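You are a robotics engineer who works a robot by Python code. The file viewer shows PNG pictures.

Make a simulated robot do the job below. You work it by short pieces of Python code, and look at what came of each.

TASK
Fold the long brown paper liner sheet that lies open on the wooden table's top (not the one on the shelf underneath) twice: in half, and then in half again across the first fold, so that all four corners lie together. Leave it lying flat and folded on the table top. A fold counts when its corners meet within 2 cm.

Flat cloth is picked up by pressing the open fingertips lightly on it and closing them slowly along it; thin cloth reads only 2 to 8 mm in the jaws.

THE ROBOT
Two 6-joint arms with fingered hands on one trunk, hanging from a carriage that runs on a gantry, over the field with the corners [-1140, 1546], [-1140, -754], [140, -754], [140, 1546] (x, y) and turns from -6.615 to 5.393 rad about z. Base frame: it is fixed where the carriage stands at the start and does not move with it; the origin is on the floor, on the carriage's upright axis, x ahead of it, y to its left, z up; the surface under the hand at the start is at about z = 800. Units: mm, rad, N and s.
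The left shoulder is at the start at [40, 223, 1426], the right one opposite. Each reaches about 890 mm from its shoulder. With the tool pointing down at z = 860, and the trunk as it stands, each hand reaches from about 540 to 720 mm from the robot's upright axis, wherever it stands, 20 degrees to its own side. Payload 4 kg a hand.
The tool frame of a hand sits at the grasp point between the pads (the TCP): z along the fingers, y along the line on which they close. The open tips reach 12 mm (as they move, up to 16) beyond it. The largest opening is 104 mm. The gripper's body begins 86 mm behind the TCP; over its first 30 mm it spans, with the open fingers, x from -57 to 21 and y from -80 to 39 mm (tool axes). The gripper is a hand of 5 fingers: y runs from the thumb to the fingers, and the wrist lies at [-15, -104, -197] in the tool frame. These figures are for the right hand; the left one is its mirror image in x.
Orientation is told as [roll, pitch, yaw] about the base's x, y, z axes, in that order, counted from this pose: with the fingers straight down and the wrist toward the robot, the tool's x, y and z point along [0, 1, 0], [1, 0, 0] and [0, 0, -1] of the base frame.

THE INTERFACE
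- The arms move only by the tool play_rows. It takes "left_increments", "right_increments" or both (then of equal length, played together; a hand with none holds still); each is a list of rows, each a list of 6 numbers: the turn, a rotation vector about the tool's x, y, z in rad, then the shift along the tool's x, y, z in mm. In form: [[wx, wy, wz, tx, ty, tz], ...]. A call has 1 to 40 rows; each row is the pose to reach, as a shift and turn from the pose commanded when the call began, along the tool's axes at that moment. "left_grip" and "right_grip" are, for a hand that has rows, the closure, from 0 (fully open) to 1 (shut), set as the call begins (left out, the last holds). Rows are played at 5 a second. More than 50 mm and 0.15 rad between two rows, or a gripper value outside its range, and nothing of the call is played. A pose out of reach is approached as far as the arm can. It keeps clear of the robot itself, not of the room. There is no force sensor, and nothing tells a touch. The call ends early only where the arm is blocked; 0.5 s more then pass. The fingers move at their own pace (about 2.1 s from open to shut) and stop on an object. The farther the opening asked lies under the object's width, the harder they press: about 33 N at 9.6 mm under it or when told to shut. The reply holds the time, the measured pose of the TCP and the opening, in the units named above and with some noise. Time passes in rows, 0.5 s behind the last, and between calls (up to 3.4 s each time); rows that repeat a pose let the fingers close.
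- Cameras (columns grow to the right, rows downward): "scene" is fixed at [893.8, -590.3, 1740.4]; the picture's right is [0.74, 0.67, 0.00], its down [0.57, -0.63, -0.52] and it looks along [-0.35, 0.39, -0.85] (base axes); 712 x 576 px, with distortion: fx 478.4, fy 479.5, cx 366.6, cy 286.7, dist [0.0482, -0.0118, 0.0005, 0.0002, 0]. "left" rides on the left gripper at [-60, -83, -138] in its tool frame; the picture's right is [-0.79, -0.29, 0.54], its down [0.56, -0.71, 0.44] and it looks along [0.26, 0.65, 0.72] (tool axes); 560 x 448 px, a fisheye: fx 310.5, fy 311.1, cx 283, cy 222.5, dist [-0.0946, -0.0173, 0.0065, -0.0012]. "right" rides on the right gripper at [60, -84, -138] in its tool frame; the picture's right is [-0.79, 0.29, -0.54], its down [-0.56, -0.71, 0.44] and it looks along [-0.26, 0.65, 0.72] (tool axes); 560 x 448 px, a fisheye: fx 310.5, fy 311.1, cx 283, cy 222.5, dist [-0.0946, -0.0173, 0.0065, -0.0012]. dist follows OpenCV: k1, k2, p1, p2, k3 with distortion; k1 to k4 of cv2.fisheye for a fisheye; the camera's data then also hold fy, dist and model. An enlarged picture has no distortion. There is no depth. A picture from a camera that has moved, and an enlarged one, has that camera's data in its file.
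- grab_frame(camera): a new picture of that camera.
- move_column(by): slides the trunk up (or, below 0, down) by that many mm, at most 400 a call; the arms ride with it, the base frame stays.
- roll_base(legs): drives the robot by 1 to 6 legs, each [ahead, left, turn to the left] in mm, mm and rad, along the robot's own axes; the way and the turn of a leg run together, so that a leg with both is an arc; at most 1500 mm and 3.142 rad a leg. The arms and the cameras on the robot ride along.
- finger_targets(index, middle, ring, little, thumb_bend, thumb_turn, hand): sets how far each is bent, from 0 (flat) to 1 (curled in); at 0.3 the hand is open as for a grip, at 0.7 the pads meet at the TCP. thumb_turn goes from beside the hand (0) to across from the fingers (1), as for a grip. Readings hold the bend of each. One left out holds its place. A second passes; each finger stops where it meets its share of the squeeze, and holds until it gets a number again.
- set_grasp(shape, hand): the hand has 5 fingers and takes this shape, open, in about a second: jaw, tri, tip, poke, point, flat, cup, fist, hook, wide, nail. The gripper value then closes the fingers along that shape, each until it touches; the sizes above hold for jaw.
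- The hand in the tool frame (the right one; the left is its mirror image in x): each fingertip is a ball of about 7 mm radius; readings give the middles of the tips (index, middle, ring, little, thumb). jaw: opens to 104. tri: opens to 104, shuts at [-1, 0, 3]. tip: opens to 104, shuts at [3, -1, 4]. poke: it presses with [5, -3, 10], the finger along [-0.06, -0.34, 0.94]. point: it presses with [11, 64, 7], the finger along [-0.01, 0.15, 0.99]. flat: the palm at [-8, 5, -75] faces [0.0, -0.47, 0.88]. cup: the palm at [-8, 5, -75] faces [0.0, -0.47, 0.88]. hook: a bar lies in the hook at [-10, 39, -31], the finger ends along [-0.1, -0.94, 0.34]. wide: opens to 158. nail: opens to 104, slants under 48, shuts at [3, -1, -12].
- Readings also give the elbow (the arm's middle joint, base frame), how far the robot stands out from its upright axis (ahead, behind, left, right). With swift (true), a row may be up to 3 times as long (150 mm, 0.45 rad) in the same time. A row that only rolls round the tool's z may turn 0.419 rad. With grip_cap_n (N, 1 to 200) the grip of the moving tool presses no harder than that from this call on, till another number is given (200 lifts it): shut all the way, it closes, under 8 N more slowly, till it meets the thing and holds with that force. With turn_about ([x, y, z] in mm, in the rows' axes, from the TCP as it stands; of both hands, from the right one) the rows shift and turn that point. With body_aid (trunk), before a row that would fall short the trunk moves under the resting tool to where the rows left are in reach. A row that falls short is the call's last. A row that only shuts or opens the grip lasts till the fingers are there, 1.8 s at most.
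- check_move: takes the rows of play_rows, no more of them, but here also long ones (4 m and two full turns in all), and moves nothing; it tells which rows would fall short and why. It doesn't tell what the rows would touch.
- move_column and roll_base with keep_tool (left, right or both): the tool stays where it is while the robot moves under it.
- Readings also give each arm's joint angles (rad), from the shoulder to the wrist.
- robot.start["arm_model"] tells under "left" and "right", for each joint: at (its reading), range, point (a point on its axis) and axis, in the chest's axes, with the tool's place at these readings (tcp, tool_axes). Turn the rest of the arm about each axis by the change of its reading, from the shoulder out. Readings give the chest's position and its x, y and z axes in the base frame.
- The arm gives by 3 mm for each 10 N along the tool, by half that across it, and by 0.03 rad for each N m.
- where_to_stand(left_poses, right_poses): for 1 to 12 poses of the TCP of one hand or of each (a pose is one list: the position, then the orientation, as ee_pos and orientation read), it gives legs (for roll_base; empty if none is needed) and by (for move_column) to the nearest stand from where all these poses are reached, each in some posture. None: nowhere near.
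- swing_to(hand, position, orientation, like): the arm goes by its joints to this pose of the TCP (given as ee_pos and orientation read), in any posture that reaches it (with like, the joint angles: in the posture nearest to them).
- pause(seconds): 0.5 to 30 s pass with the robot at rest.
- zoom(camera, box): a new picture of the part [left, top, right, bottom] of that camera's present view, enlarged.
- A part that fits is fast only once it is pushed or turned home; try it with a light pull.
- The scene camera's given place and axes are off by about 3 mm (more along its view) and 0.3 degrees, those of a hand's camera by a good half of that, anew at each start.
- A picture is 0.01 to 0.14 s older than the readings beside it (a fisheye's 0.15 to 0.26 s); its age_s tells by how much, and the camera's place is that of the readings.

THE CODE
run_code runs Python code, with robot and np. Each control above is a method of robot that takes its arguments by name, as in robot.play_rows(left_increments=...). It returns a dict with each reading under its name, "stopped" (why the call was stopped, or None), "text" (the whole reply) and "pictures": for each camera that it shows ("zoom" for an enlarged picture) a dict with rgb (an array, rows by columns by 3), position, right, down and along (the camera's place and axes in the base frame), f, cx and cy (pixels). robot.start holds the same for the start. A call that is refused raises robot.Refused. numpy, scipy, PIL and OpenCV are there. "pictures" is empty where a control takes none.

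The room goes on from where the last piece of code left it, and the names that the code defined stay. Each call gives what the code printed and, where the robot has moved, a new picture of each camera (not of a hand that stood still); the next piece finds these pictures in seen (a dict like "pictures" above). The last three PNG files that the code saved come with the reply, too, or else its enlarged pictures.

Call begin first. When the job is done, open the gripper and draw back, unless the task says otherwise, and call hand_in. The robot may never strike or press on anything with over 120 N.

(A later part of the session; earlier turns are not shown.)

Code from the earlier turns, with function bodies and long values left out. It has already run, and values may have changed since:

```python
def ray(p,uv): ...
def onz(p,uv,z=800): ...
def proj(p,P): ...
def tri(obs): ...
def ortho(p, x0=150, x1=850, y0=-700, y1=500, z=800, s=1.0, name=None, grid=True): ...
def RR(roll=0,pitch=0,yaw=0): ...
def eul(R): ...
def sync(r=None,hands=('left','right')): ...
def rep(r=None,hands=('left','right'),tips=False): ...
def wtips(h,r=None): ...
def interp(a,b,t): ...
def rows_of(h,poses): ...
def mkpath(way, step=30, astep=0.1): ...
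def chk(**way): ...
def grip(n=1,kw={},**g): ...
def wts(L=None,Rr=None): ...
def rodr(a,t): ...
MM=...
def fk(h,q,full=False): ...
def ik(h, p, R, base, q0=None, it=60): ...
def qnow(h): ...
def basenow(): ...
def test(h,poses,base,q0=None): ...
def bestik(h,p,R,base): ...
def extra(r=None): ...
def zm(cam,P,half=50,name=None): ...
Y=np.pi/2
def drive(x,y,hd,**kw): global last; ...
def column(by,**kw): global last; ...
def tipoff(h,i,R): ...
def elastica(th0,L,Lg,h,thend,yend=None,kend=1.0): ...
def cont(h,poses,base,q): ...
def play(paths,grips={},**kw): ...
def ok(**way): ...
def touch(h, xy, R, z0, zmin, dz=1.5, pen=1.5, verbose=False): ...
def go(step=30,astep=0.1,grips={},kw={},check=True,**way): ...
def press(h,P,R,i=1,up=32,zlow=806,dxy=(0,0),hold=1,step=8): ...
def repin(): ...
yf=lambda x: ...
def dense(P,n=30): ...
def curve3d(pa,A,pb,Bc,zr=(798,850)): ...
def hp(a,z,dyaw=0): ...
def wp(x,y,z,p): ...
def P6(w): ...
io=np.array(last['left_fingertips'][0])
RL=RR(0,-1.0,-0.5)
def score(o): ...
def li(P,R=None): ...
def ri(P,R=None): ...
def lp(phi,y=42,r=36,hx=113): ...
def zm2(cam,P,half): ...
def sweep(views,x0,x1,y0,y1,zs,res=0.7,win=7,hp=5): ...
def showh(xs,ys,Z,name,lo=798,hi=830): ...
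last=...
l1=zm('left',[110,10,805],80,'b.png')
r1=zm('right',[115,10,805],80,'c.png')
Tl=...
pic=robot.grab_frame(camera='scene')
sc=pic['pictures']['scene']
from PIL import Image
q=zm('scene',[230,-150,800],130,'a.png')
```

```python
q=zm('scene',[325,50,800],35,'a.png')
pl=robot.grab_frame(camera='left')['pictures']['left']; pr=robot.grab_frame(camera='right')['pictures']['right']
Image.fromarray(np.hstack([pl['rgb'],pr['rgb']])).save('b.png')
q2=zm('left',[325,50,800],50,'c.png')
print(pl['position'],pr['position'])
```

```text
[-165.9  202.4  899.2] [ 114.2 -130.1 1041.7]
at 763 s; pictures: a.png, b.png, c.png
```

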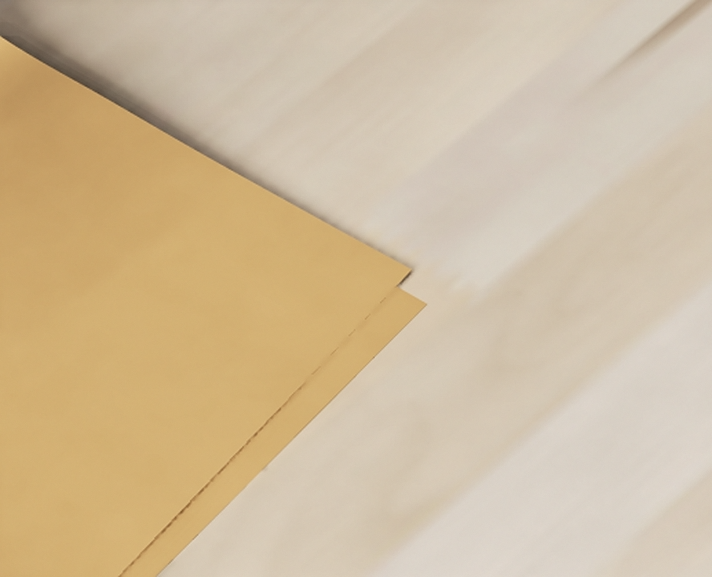

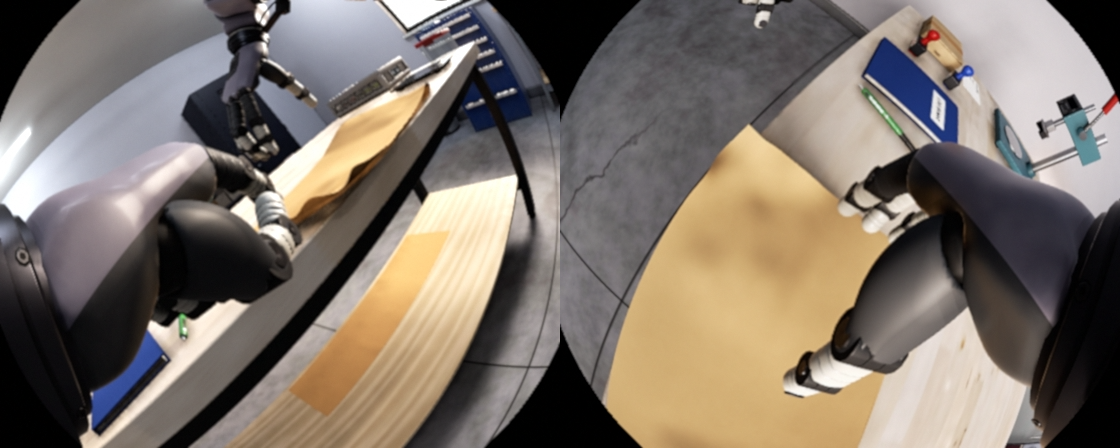

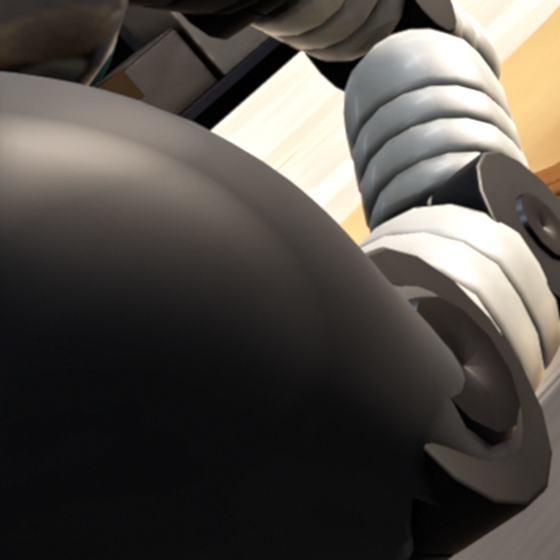

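```python
for z in (801,803,806): print(z,onz(q,[(412,271)],z),onz(q,[(427,304)],801))
print(onz(q,[(125,573),(160,573)],802))
q3=zm('left',[95,0,810],60,'a.png')
q4=zm('right',[90,30,815],50,'b.png')
q5=zm('scene',[95,30,815],40,'c.png')
```

```text
801 [[330.4  64.4 801. ]] [[340.7  58.6 801. ]]
803 [[331.6  63.  803. ]] [[340.7  58.6 801. ]]
806 [[333.4  60.9 806. ]] [[340.7  58.6 801. ]]
[[344.7 -57.8 802. ]
 [351.  -52.  802. ]]
at 766 s; pictures: a.png, b.png, c.png
```

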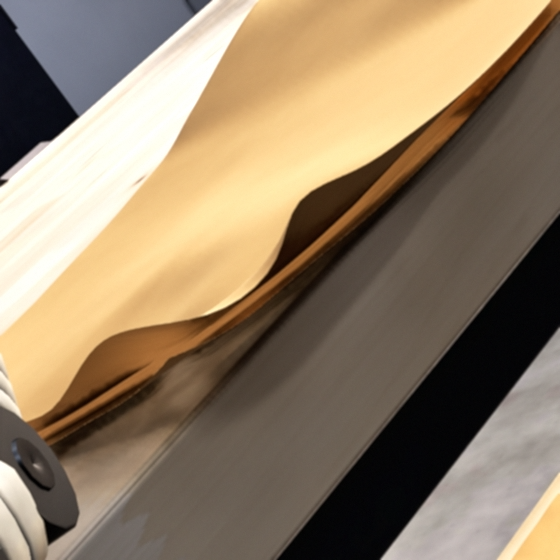

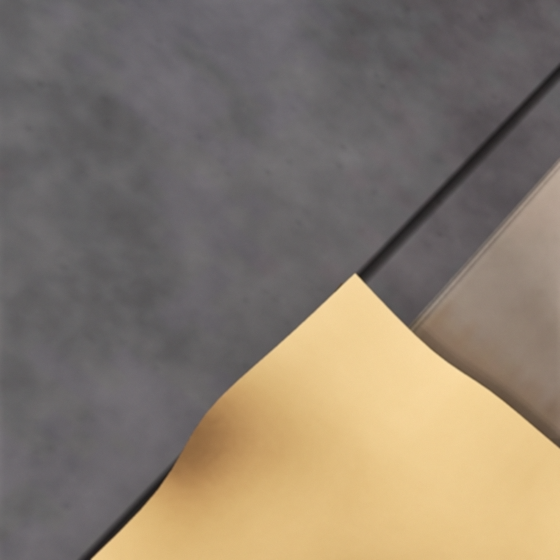

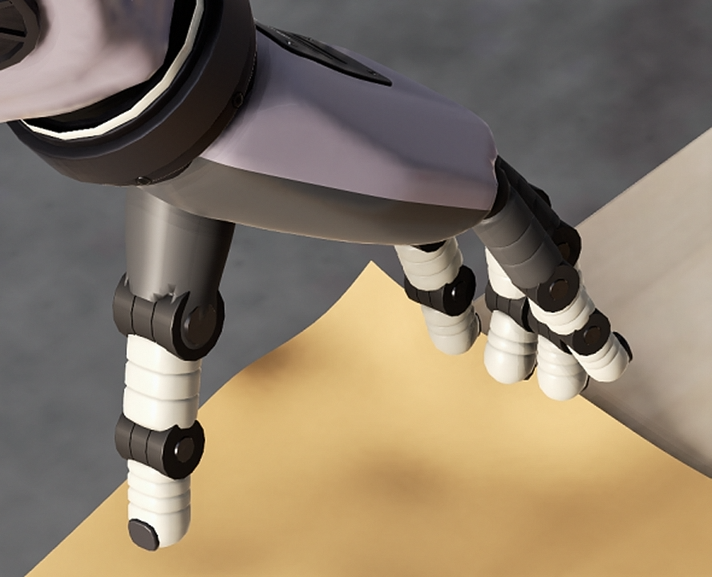

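```python
Rp=RR(0.05,0.25,Y)
o=tipoff('right',1,Rp)
print(ok(right=[(np.array([260,15,850.])-o,Rp),(np.array([260,15,808.])-o,Rp),(np.array([275,15,808.])-o,Rp)]))
print((np.array([260,15,808.])-o)+np.array(last['right_fingertips'])@Rp.T)
```

```text
every row is in reach
[[238.7  14.2 810.6]
 [260.   15.  808. ]
 [280.6  15.7 810.9]
 [306.2  13.9 828.6]
 [249.2 -99.  840.2]]
at 768 s; pictures: scene
```

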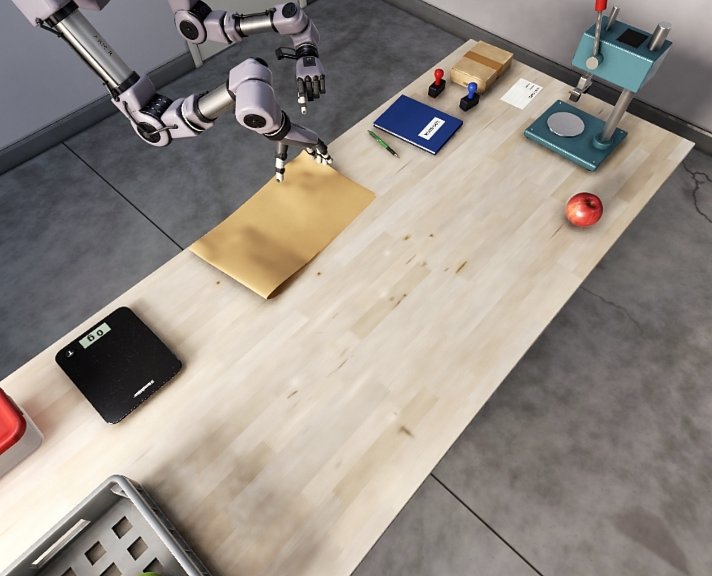

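```python
def cz(name='a.png',P=(330,55,800),half=25): return zm('scene',list(P),half,name)
q0=cz('a.png')
go(right=[(np.array([250,5,850.])-o,Rp)])
go(right=[(np.array([250,5,809.])-o,Rp)],step=8)
rep(hands=('right',),tips=True)
q1=cz('b.png')
go(right=[(np.array([260,5.8,809.])-o,Rp)],step=3)
q2=cz('c.png')
```

```text
right [240.2 -52.1 828.6] d [ 0.  -0.9  0.9] ori [0.055, 0.251, 1.575] w 94.6 bend [0.31, 0.3, 0.3, 0.31, 0.35, 0.97]
   tips [[228.5, 3.3, 812.6], [249.7, 4.1, 809.8], [270.3, 4.9, 812.6], [296.1, 3.2, 830.2], [239.5, -109.8, 842.2]]
at 776 s; pictures: scene, right, a.png, b.png, c.png
```

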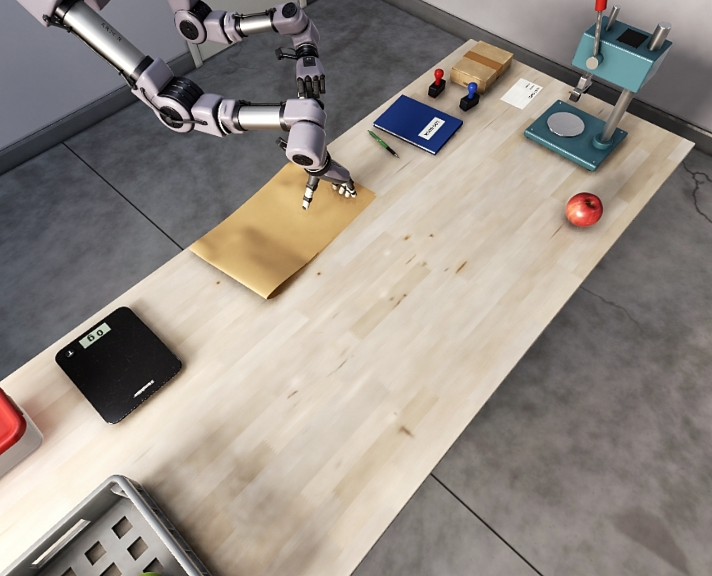

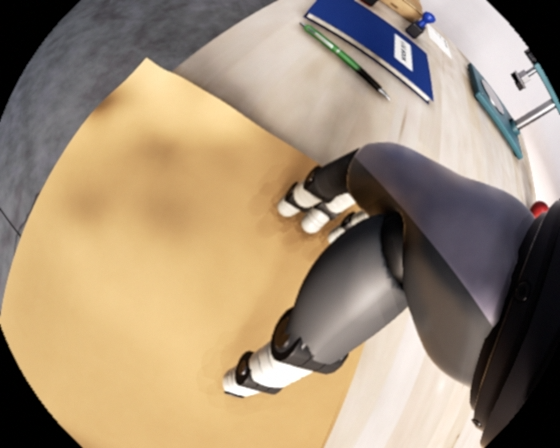

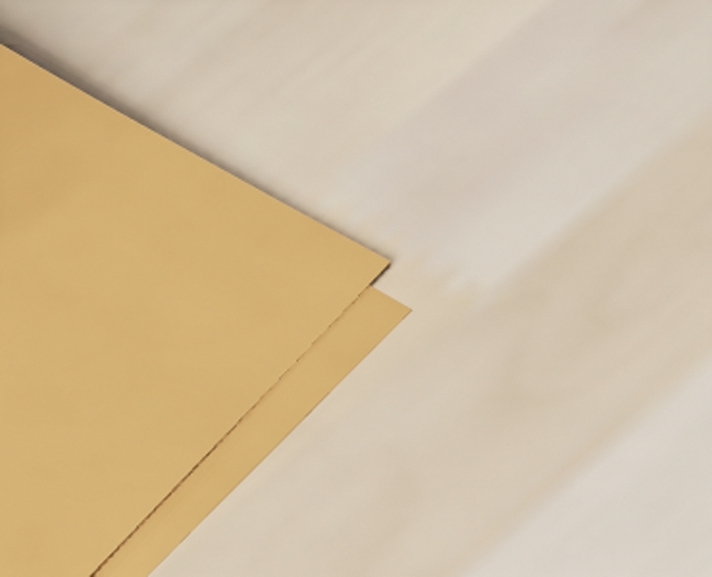

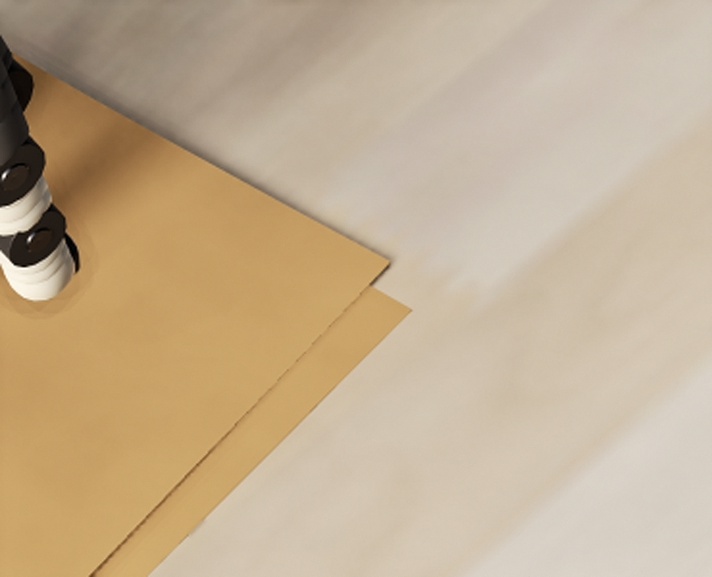

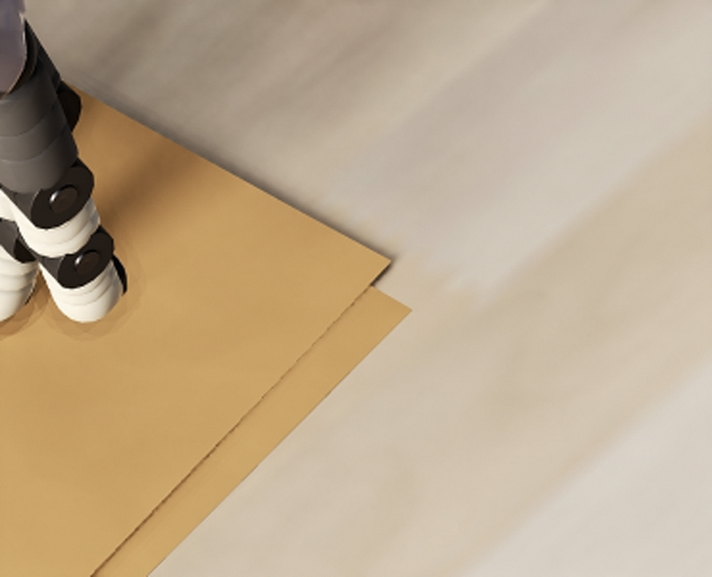

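```python
go(right=[(np.array([260,5.8,807.5])-o,Rp)],step=8)
rep(hands=('right',),tips=True)
q1=cz('b.png')
go(right=[(np.array([268,6.4,807.5])-o,Rp)],step=3)
rep(hands=('right',),tips=True)
q2=cz('c.png')
```

```text
right [250.2 -50.1 826.6] d [0.  0.3 0.4] ori [0.053, 0.252, 1.576] w 94.3 bend [0.31, 0.3, 0.3, 0.31, 0.35, 0.97]
   tips [[238.4, 5.3, 810.5], [259.7, 6.1, 807.8], [280.3, 7.0, 810.6], [306.0, 5.2, 828.3], [249.5, -107.8, 840.3]]
right [259.8 -48.1 826.8] d [1.6 1.7 0.6] ori [0.051, 0.248, 1.578] w 93.8 bend [0.31, 0.3, 0.3, 0.31, 0.35, 0.97]
   tips [[247.9, 7.3, 810.9], [269.2, 8.0, 809.2], [289.8, 9.1, 811.1], [315.5, 7.4, 828.8], [259.3, -105.9, 840.2]]
at 781 s; pictures: scene, right, b.png, c.png
```

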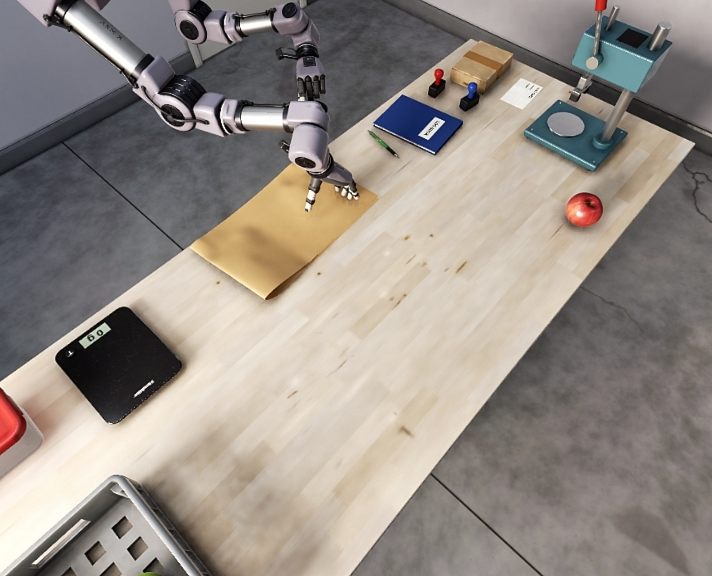

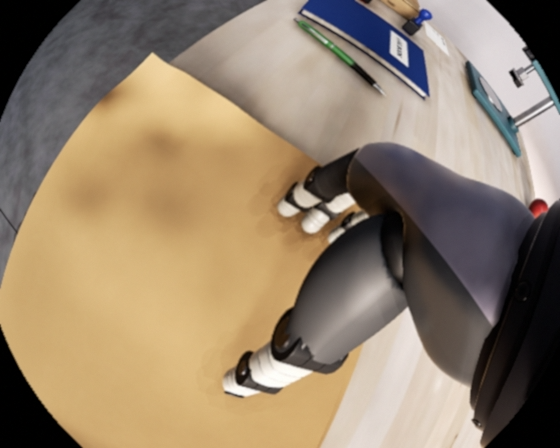

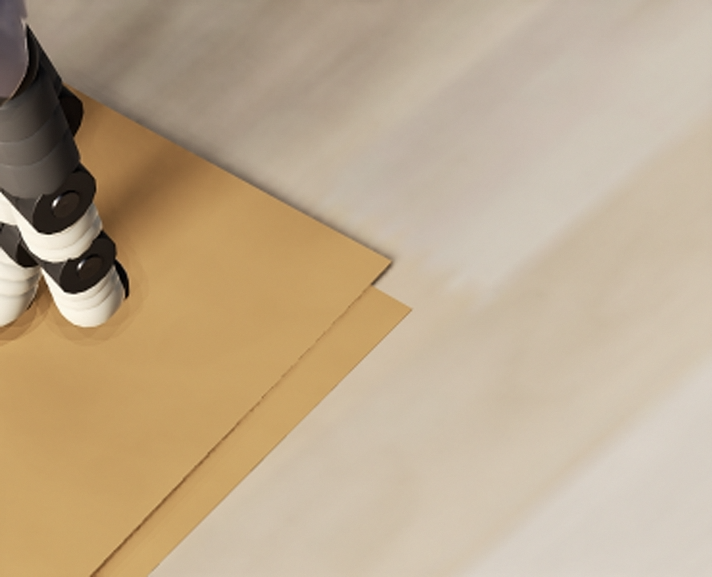

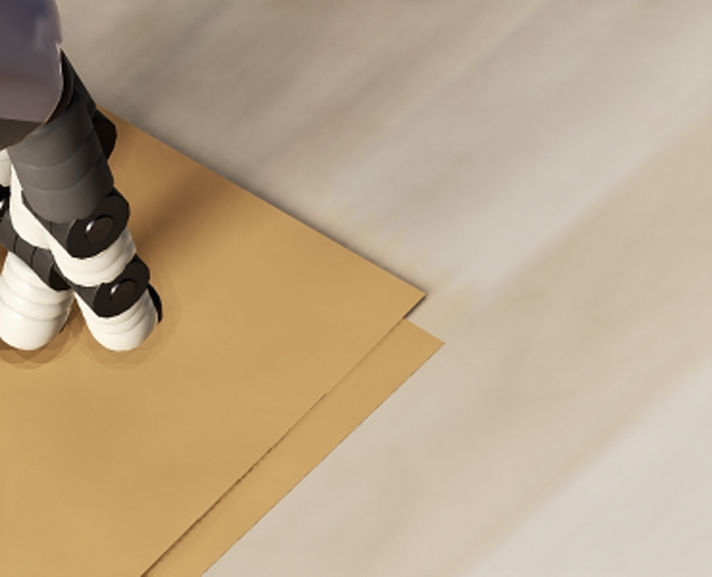

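```python
go(right=[(np.array([268,6.4,835])-o,Rp)],step=10)
qa=zm('left',[100,-20,810],50,'a.png')
qb=zm('right',[95,-20,815],90,'b.png')
qc=zm('scene',[100,-30,810],60,'c.png')
for P in [(100,0,800),(100,-50,800),(100,-100,800),(100,40,800)]:
    print(P,proj(qa,P),proj(qb,P),proj(qc,P))
```

```text
(100, 0, 800) [[234.8 388.5]] [[397.2 476.2]] [[407.3 271.5]]
(100, -50, 800) [[355.2 257.1]] [[344.8 523.1]] [[326.7 330.3]]
(100, -100, 800) [[462.8 139.6]] [[277.5 583.2]] [[243.7 390.8]]
(100, 40, 800) [[127.7 505.5]] [[431.5 445.5]] [[470.  225.8]]
at 786 s; pictures: scene, right, a.png, b.png, c.png
```

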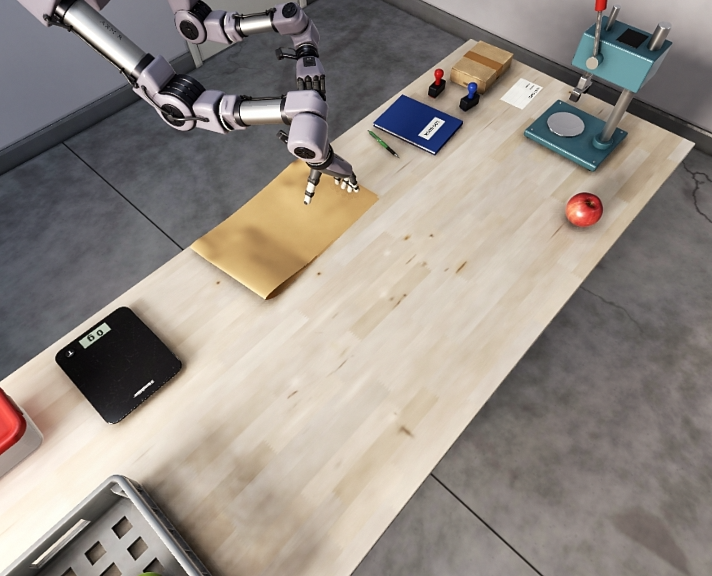

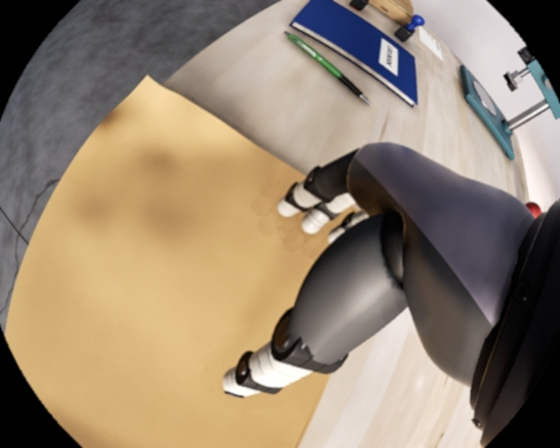

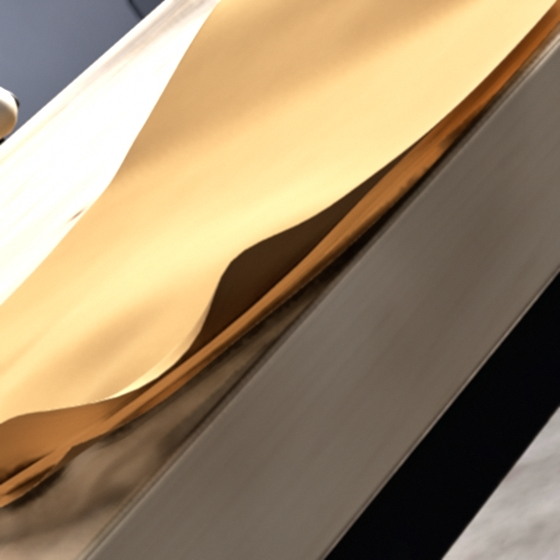

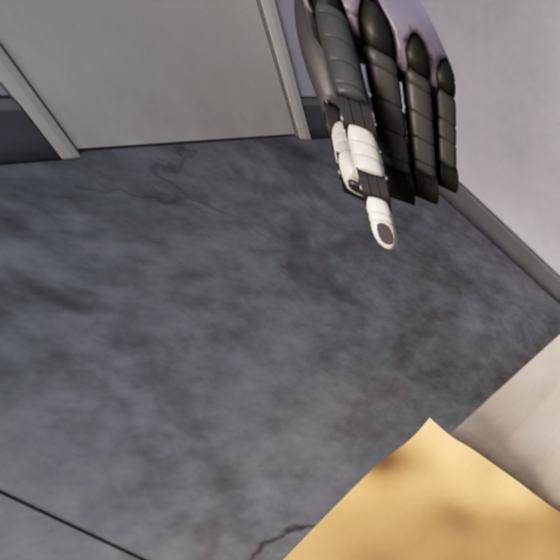

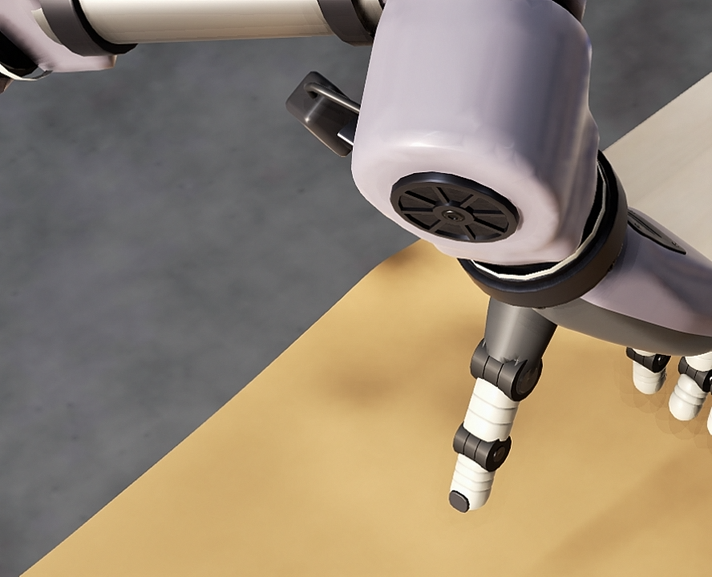

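```python
A=[(100,402),(150,381),(185,352),(210,305),(230,265),(250,246),(300,223),(350,190),(400,153),(450,110)]
Bc=[(430,417),(415,435),(390,455),(370,470),(345,495),(315,525),(283,560)]
print(curve3d(qa,A,qb,Bc).round(1))
Cc=[(420,240),(385,258),(360,282),(300,336),(200,425),(100,510),(20,575)]
print(curve3d(qa,A,qc,Cc).round(1))
# B lower edge assumed x~101
for uv in [(100,438),(150,405),(200,368),(250,330),(300,288),(350,243),(400,195)]:
    d=ray(qa,uv)[0]; p0=np.array(qa['position'])
    print(uv,[(p0+d*(x-p0[0])/d[0]).round(1) for x in (95,100,105)])
print(last['left_fingertips'], RL, io)
```

```text
[[ 97.   32.  821.    0.4]
 [ 95.6  19.9 816.8   0.2]
 [ 95.    8.7 815.8   0.5]
 [ 95.8  -4.5 818.8   0.7]
 [ 97.5 -16.7 821.2   0.7]
 [ 97.5 -24.3 821.    0.3]
 [ 96.8 -39.2 816.5   0.8]
 [ 96.1 -56.4 813.5   0.2]
 [ 97.  -76.8 810.5   0.7]
 [ 92.6 -93.3 810.2  18.8]]
[[ 111.9   22.3  816.5   37.5]
 [ 104.2   13.9  814.    12.3]
 [ 100.4    4.7  814.     0.5]
 [ 101.4   -8.9  817.     0.7]
 [ 104.2  -22.3  819.2    0.7]
 [ 105.   -30.7  818.8    0.4]
 [ 103.1  -45.   814.5    1.3]
 [ 102.9  -63.2  811.2    0.7]
 [ 102.9  -83.1  808.5    0. ]
 [ 103.4 -105.7  806.5    1.1]]
(100, 438) [array([ 95. ,  38.5, 816.2]), array([100. ,  35.4, 814.6]), array([105. ,  32.3, 813. ])]
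(150, 405) [array([ 95. ,  23.9, 813.3]), array([100. ,  20.5, 811.6]), array([105. ,  17.1, 810. ])]
(200, 368) [array([ 95. ,   8.1, 810.8]), array([100. ,   4.3, 809.1]), array([105. ,   0.6, 807.4])]
(250, 330) [array([ 95. ,  -8.7, 808.4]), array([100. , -12.7, 806.7]), array([105. , -16.8, 804.9])]
(300, 288) [array([ 95. , -26.8, 806.6]), array([100. , -31.2, 804.8]), array([105. , -35.6, 803. ])]
(350, 243) [array([ 95. , -46.3, 805.1]), array([100. , -51.1, 803.3]), array([105. , -55.9, 801.5])]
(400, 195) [array([ 95. , -67.3, 804.1]), array([100. , -72.5, 802.2]), array([105. , -77.6, 800.4])]
[[-11.1, 63.3, 0.1], [9.8, -6.8, -58.2], [26.0, -9.6, -62.3], [41.4, -10.6, -67.0], [-17.0, 31.0, -27.4]] [[ 0.5  0.5  0.7]
 [ 0.9 -0.3 -0.4]
 [ 0.   0.8 -0.5]] [-12.2  63.9   0.5]
at 786 s; pictures: none, as the robot has not moved
```

```python
print(ok(left=[li((50,0,840)),li((78,-22,813)),li((120,-22,812)),li((120,-22,806))]))
go(left=[li((50,0,840)),li((80,-22,813))],step=15)
rep(hands=('left',),tips=True)
qa=zm('left',[95,-22,812],60,'a.png')
qb=zm('right',[95,-22,812],90,'b.png')
```

```text
left hand would fall short: row 1, 2, 3, 4 (row 1: the arm would meet the robot's body; short by 44.0 mm and 0.14 rad; no clear posture reaches the last pose from here; with body_aid the robot looks f
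left hand would fall short: row 1, 2 (row 1: the arm would meet the robot's body; short by 44.0 mm and 0.14 rad; no clear posture reaches the last pose from here; with body_aid the robot looks for a p
Traceback (most recent call last):
  File "code130", line 3, in <module>
    go(left=[li((50,0,840)),li((80,-22,813))],step=15)
    ~~^^^^^^^^^^^^^^^^^^^^^^^^^^^^^^^^^^^^^^^^^^^^^^^^
  File "code36", line 6, in go
    if 'every row' not in t: print(t); raise RuntimeError('not in reach')
                                       ^^^^^^^^^^^^^^^^^^^^^^^^^^^^^^^^^^
RuntimeError: not in reach
at 788 s; pictures: scene
```

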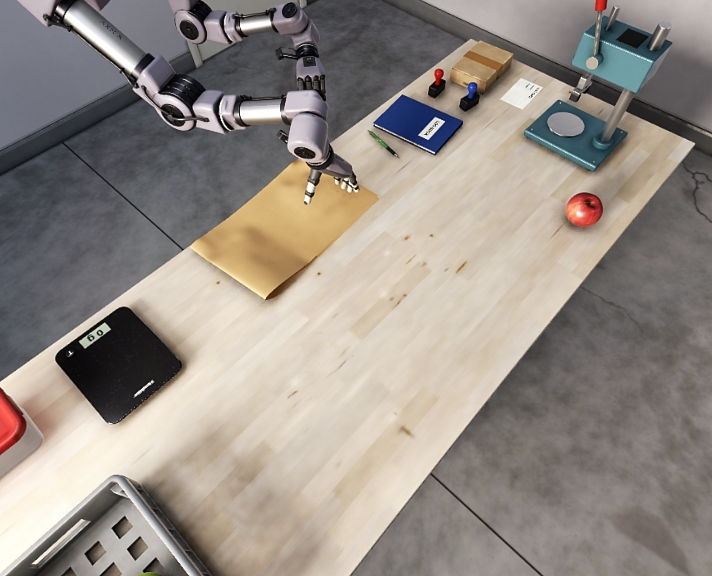

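```python
print(basenow(), qnow('left'), qnow('right'))
print(MM['left']['rg'],MM['right']['rg'])
Lp=[li((78,-22,813)),li((120,-22,806))]
Rps=[(np.array([250,-15,807.5])-o,Rp),(np.array([265,-15,835.])-o,Rp)]
res=[]
for bx in (-450,-400,-350):
  for by in (-250,-200,-150,-100,-50):
    for hd in (0,0.15,0.3,0.45):
      b=(bx,by,hd,1284)
      ql=[ik('left',p,R,b,qnow('left'),40) for p,R in Lp]; qr=[ik('right',p,R,b,qnow('right'),40) for p,R in Rps]
      if max(x[1] for x in ql+qr)<0.01:
        res.append((min(ql[0][0][1],qr[0][0][1]),min(x[2] for x in ql+qr),b,ql[0][0].round(2),qr[0][0].round(2)))
res.sort(key=lambda r:-r[0])
for r in res[:12]: print(r)
r=wts([P6(w) for w in Lp],[P6(w) for w in Rps])
```

```text
(-393.3, -114.2, 0.512, 1284.2) [ 0.1 -0.   1.8  1.1 -1.3 -1.2] [ 0.7  0.1  1.1  0.4 -1.7 -1. ]
[[-1.2  3. ]
 [-0.4  2.6]
 [ 0.   2.5]
 [-2.9  2.9]
 [-2.   2. ]
 [-3.   3. ]] [[-1.2  3. ]
 [-0.4  2.6]
 [ 0.   2.5]
 [-2.9  2.9]
 [-2.   2. ]
 [-3.   3. ]]
(np.float64(-0.10280818891869764), 0.29862181108130237, (-400, -200, 0.45, 1284), array([ 0.1, -0.1,  1.2,  1.8, -1. , -1.9]), array([ 0.8, -0.1,  0.8,  0.3, -1.4, -1. ]))
(np.float64(-0.12550312261794067), 0.2547343948459896, (-350, -150, 0.45, 1284), array([-0.1, -0.1,  1.4,  1.7, -1. , -1.9]), array([ 0.6, -0.1,  1.3,  0.3, -1.7, -1. ]))
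(np.float64(-0.1518555752384692), 0.24686421875598144, (-400, -100, 0.3, 1284), array([-0.1, -0.1,  1.4,  1.8, -0.8, -2. ]), array([ 0.8, -0.1,  0.8,  0.3, -1.5, -1.2]))
(np.float64(-0.15375361985144242), 0.24767638014855758, (-350, -100, 0.3, 1284), array([-0.2, -0.1,  1.5,  1.8, -0.9, -2. ]), array([ 0.6, -0.1,  1.2,  0.3, -1.7, -1.1]))
(np.float64(-0.15714414601024862), 0.2346871301645891, (-400, -150, 0.45, 1284), array([ 0. , -0.2,  1.3,  1.7, -0.9, -2. ]), array([ 0.8, -0. ,  1. ,  0.3, -1.6, -1.1]))
(np.float64(-0.1619055609907168), 0.23952443900928322, (-350, -200, 0.45, 1284), array([-0. , -0. ,  1.4,  1.8, -1. , -1.9]), array([ 0.7, -0.2,  1.1,  0.2, -1.6, -1. ]))
(np.float64(-0.16267902745781915), 0.20350048956860733, (-400, -250, 0.45, 1284), array([ 0.2,  0. ,  1.1,  1.9, -1. , -1.9]), array([ 1.1, -0.2,  0.2,  0.3, -1.2, -1.1]))
(np.float64(-0.1728000094303819), 0.2286299905696181, (-400, -50, 0.15, 1284), array([-0.2, -0.1,  1.5,  1.9, -0.7, -2.1]), array([ 1. , -0.2,  0.5,  0.3, -1.4, -1.3]))
(np.float64(-0.176693955108908), 0.224736044891092, (-400, -150, 0.3, 1284), array([-0. , -0. ,  1.4,  1.9, -0.8, -2. ]), array([ 0.9, -0.2,  0.6,  0.3, -1.4, -1.1]))
(np.float64(-0.21798467789400647), 0.18344532210599354, (-350, -50, 0.15, 1284), array([-0.3, -0.1,  1.6,  1.9, -0.7, -2.1]), array([ 0.7, -0.2,  1. ,  0.2, -1.6, -1.2]))
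(np.float64(-0.22956376755821833), 0.17186623244178167, (-350, -250, 0.45, 1284), array([ 0. ,  0.1,  1.3,  1.9, -1. , -1.9]), array([ 0.8, -0.2,  0.9,  0.2, -1.5, -0.9]))
(np.float64(-0.2342850506480326), 0.16714494935196741, (-350, -150, 0.3, 1284), array([-0.2, -0. ,  1.5,  1.9, -0.8, -2. ]), array([ 0.7, -0.2,  1. ,  0.2, -1.6, -1.1]))
legs: [[75.0, -150.0, 0.0]]
by: -100.0
at 790 s; pictures: scene
```

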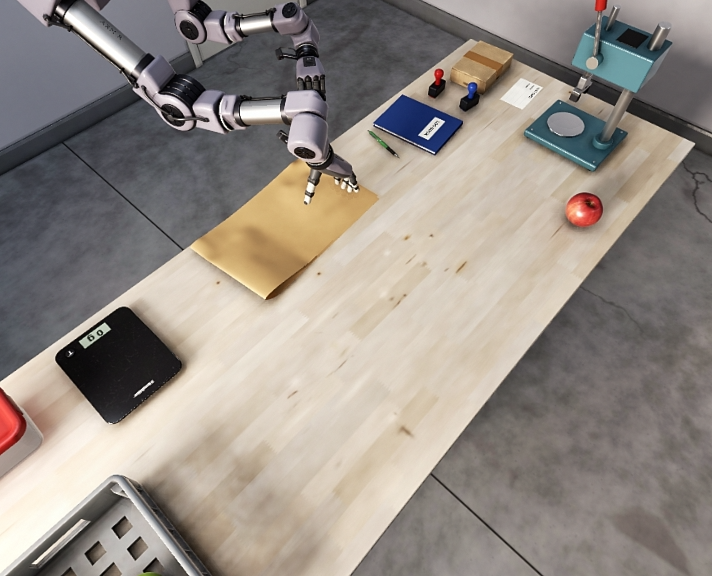

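```python
go(right=[(np.array([240,6.4,875])-o,Rp)],step=20)
drive(-395,-205,0.512)
RL2=RR(0,-1,-0.55)
print(ok(left=[li((50,0,840),RL2),li((78,-22,813),RL2),li((120,-22,812),RL2),li((120,-22,806),RL2)]))
print(ok(right=[(np.array([230,-22,840])-o,Rp),(np.array([230,-22,807])-o,Rp),(np.array([245,-22,807])-o,Rp)]))
```

```text
base [-391.9, -203.5, 0.518] [-393.4, -202.4, 1284.2] None
every row is in reach
every row is in reach
at 795 s; pictures: scene, right, left
```

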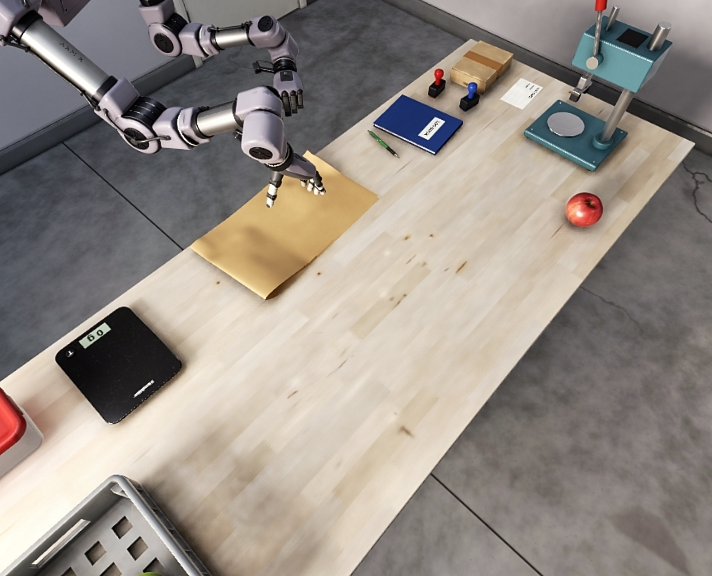

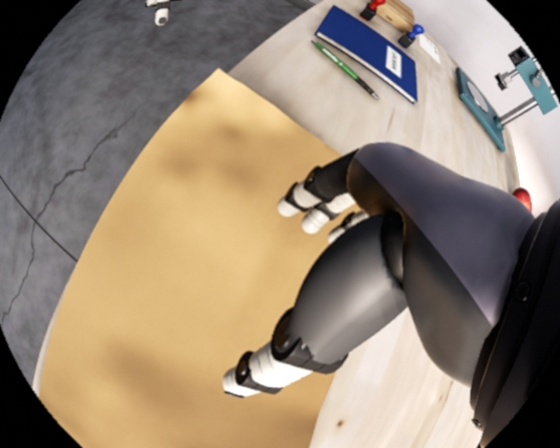

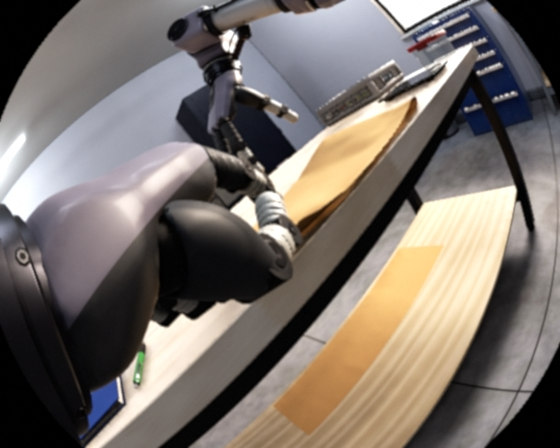

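```python
go(left=[li((50,-10,835),RL2),li((82,-22,813),RL2)],step=15)
rep(hands=('left',),tips=True)
qa=zm('left',[95,-22,812],70,'a.png')
qb=zm('right',[95,-22,812],60,'b.png')
```

```text
left [ 57.6   7.9 760.5] d [-1.   1.2  1. ] ori [0.001, -1.001, -0.551] w 96.0 bend [0.29, 1.0, 1.0, 1.0, 0.99, 0.88]
   tips [[81.0, -19.5, 813.7], [17.8, 43.8, 786.2], [22.1, 60.2, 786.0], [26.3, 75.7, 787.7], [43.3, -3.3, 801.4]]
at 802 s; pictures: scene, left, a.png, b.png
```

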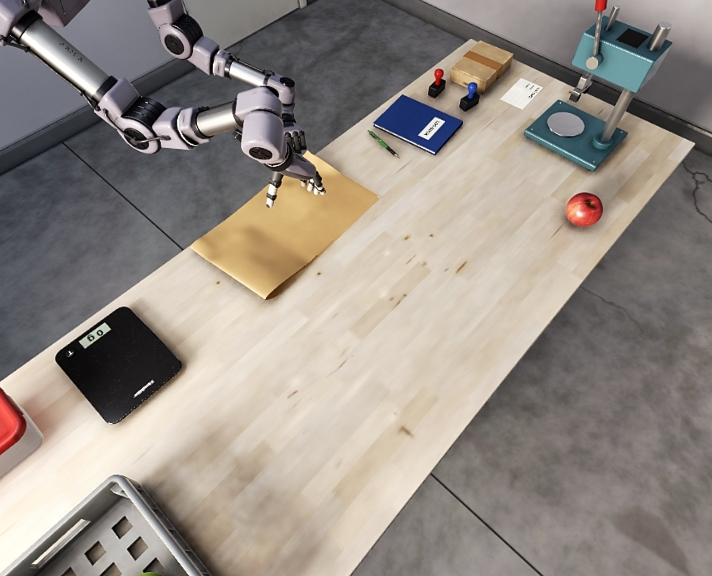

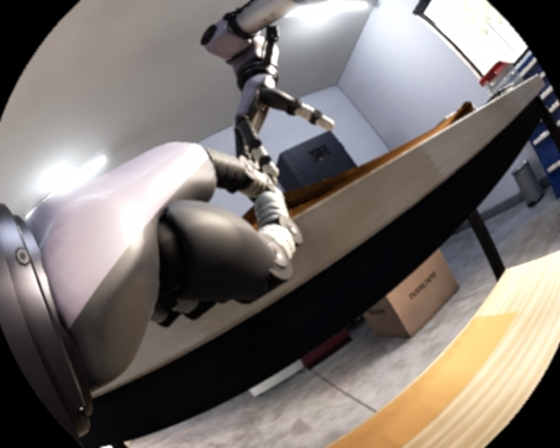

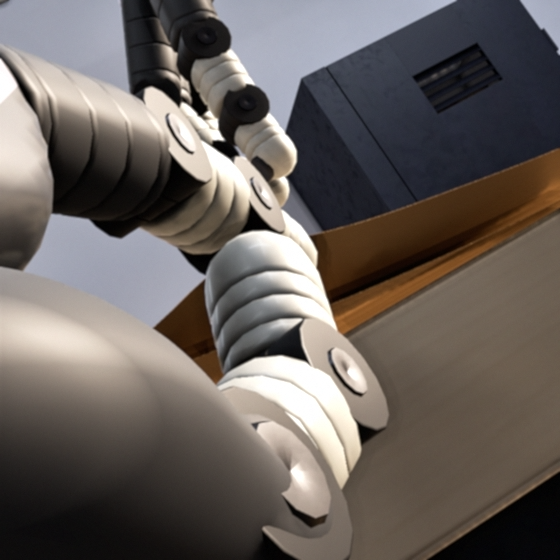

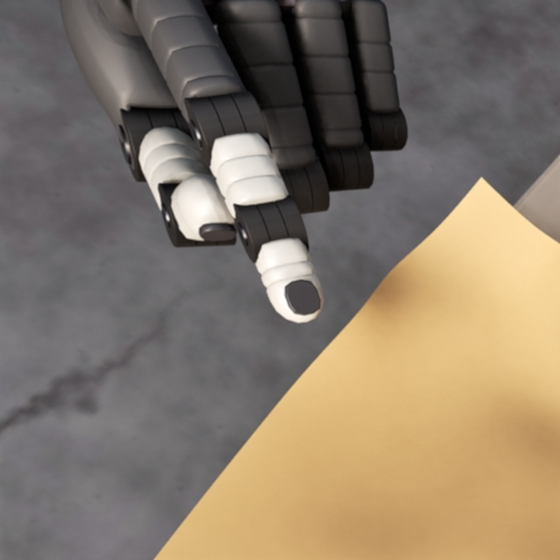

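```python
go(left=[li((100,-24,812),RL2),li((115,-26,811),RL2)],step=4)
rep(hands=('left',),tips=True)
qa=zm('left',[110,-22,812],70,'a.png')
qb=zm('right',[105,-12,812],60,'b.png')
q2=cz('c.png',(338,55,800))
```

```text
left [ 91.6   5.3 757.1] d [ 0.   2.6 -0.4] ori [-0.001, -1.001, -0.551] w 96.0 bend [0.29, 1.0, 1.0, 1.0, 0.99, 0.88]
   tips [[114.9, -22.1, 810.4], [51.9, 41.3, 782.8], [56.2, 57.7, 782.6], [60.4, 73.1, 784.3], [77.3, -5.8, 798.0]]
at 808 s; pictures: scene, left, a.png, b.png, c.png
```

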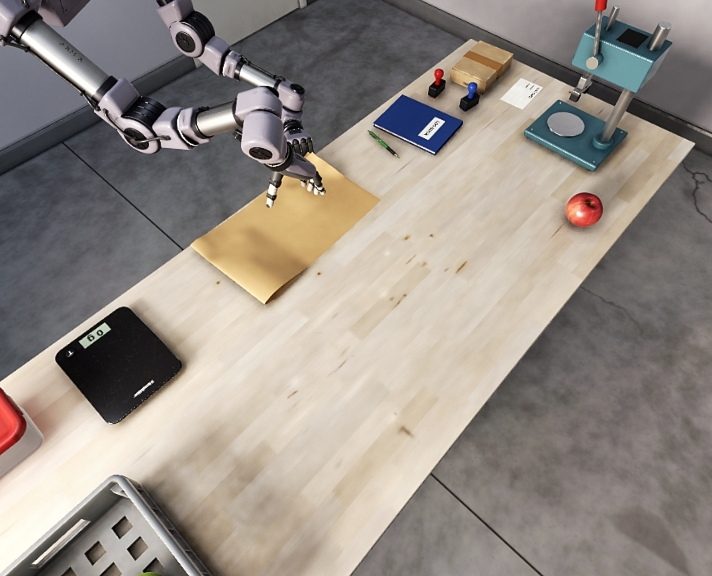

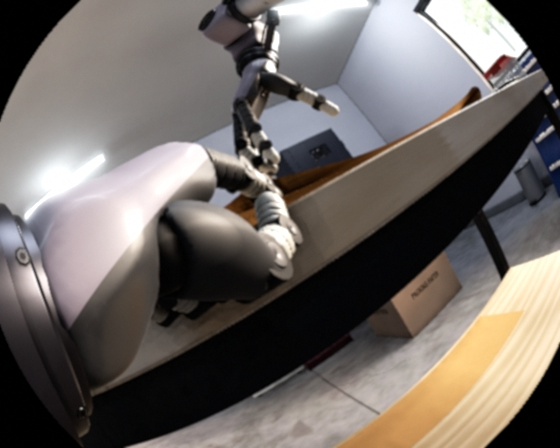

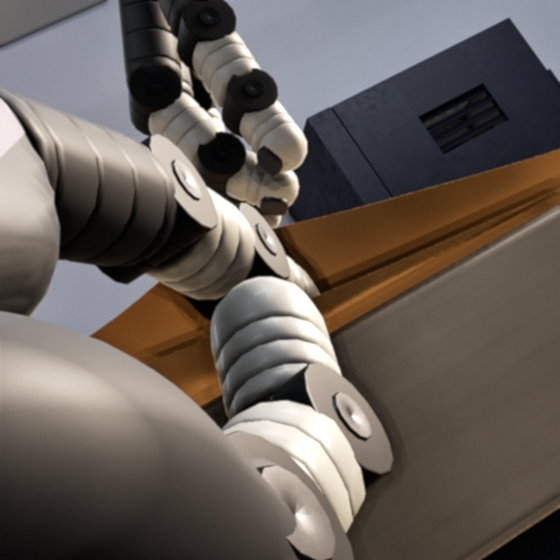

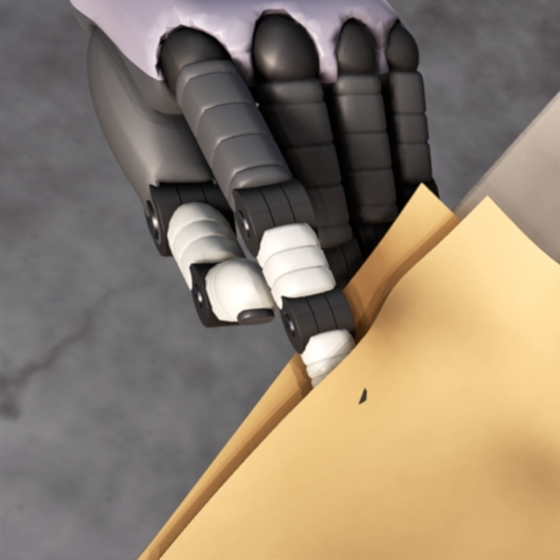

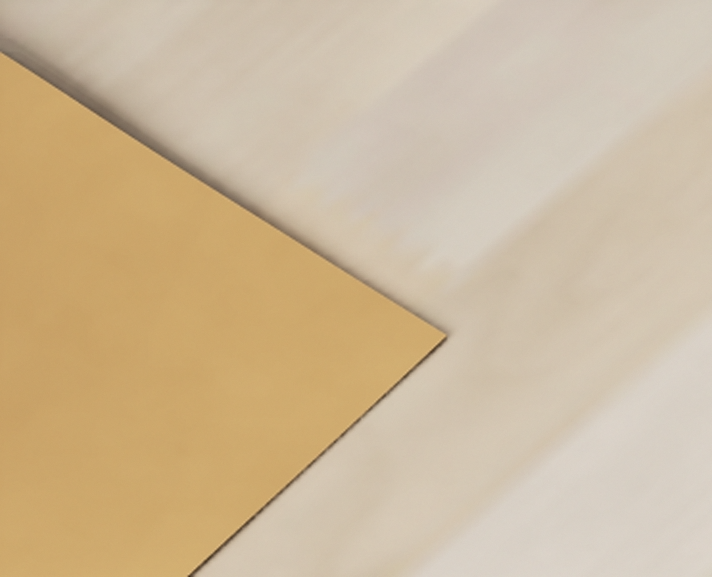

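```python
print('T far',onz(q2,[(447,336)],803))
for z in (810,815,820,825): print(z,'B',onz(qb,[(422,183)],z),'T',onz(qb,[(488,196)],z))
for z in (803,806): print('B edge',onz(qb,[(200,485),(250,420),(290,362)],z))
for z in (808,815): print('T edge',onz(qb,[(160,558),(230,475),(300,400)],z))
qs=zm('scene',[230,-150,800],130,'a.png')
ortho(qs,50,450,-450,150,s=1.6,name='b.png')
q5=zm('scene',[100,30,815],30,'c.png')
```

```text
T far [[357.8  56.4 803. ]]
810 B [[ 94.9  50.8 810. ]] T [[110.6  62.6 810. ]]
815 B [[ 96.7  46.  815. ]] T [[112.1  57.5 815. ]]
820 B [[ 98.4  41.1 820. ]] T [[113.5  52.4 820. ]]
825 B [[100.1  36.3 825. ]] T [[114.9  47.4 825. ]]
B edge [[103.  -66.  803. ]
 [101.4 -42.8 803. ]
 [ 99.1 -21.3 803. ]]
B edge [[103.9 -67.4 806. ]
 [102.4 -44.5 806. ]
 [100.1 -23.2 806. ]]
T edge [[108.7 -89.8 808. ]
 [108.1 -61.6 808. ]
 [108.7 -32.4 808. ]]
T edge [[110.7 -92.4 815. ]
 [110.1 -65.1 815. ]
 [110.7 -36.7 815. ]]
at 812 s; pictures: a.png, b.png, c.png
```

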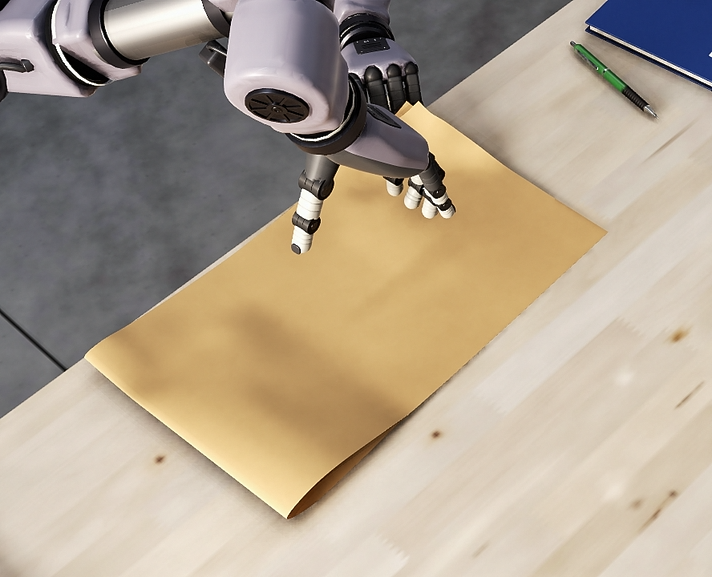

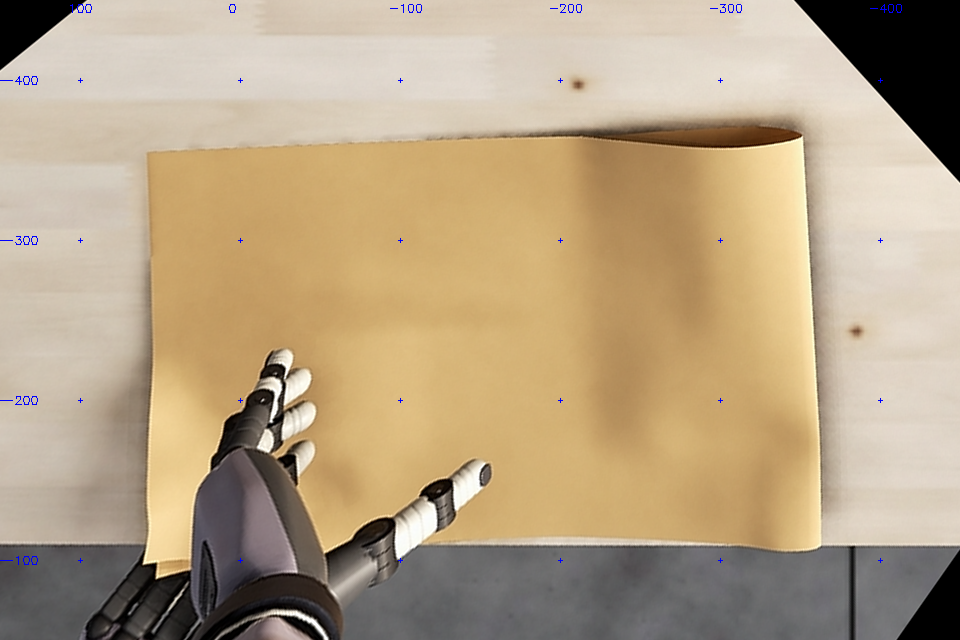

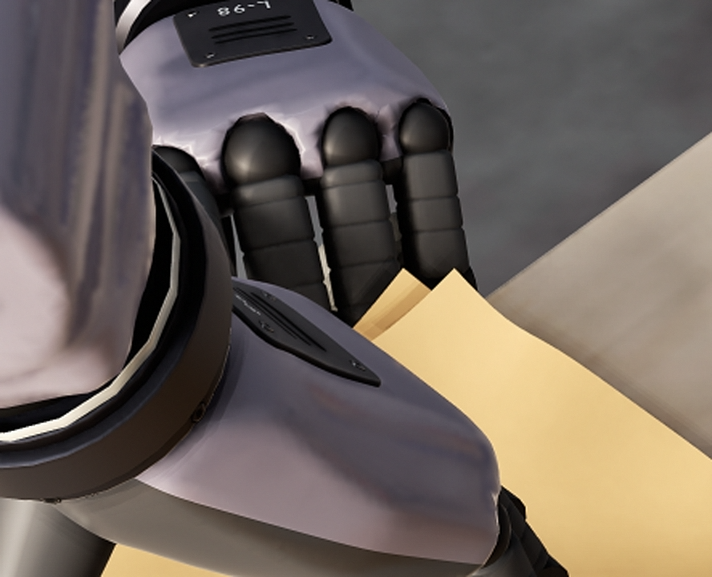

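```python
print('B',tri([(qb,(422,183)),(q5,(402,268))])); print('T',tri([(qb,(488,196)),(q5,(455,268))]))
go(left=[li((110,-25,813),RL2)],step=2)
qb=zm('right',[105,-12,812],60,'b.png')
q2=cz('c.png',(338,55,800))
print('T far',onz(q2,[(447,336)],803))
```

```text
B (array([ 96.3,  47.8, 810.4]), [2.057349950600685, 2.057349950600779])
T (array([115. ,  48.1, 821.7]), [1.9742578596836777, 1.9742578596834912])
T far [[357.8  56.4 803. ]]
at 816 s; pictures: scene, left, b.png, c.png
```

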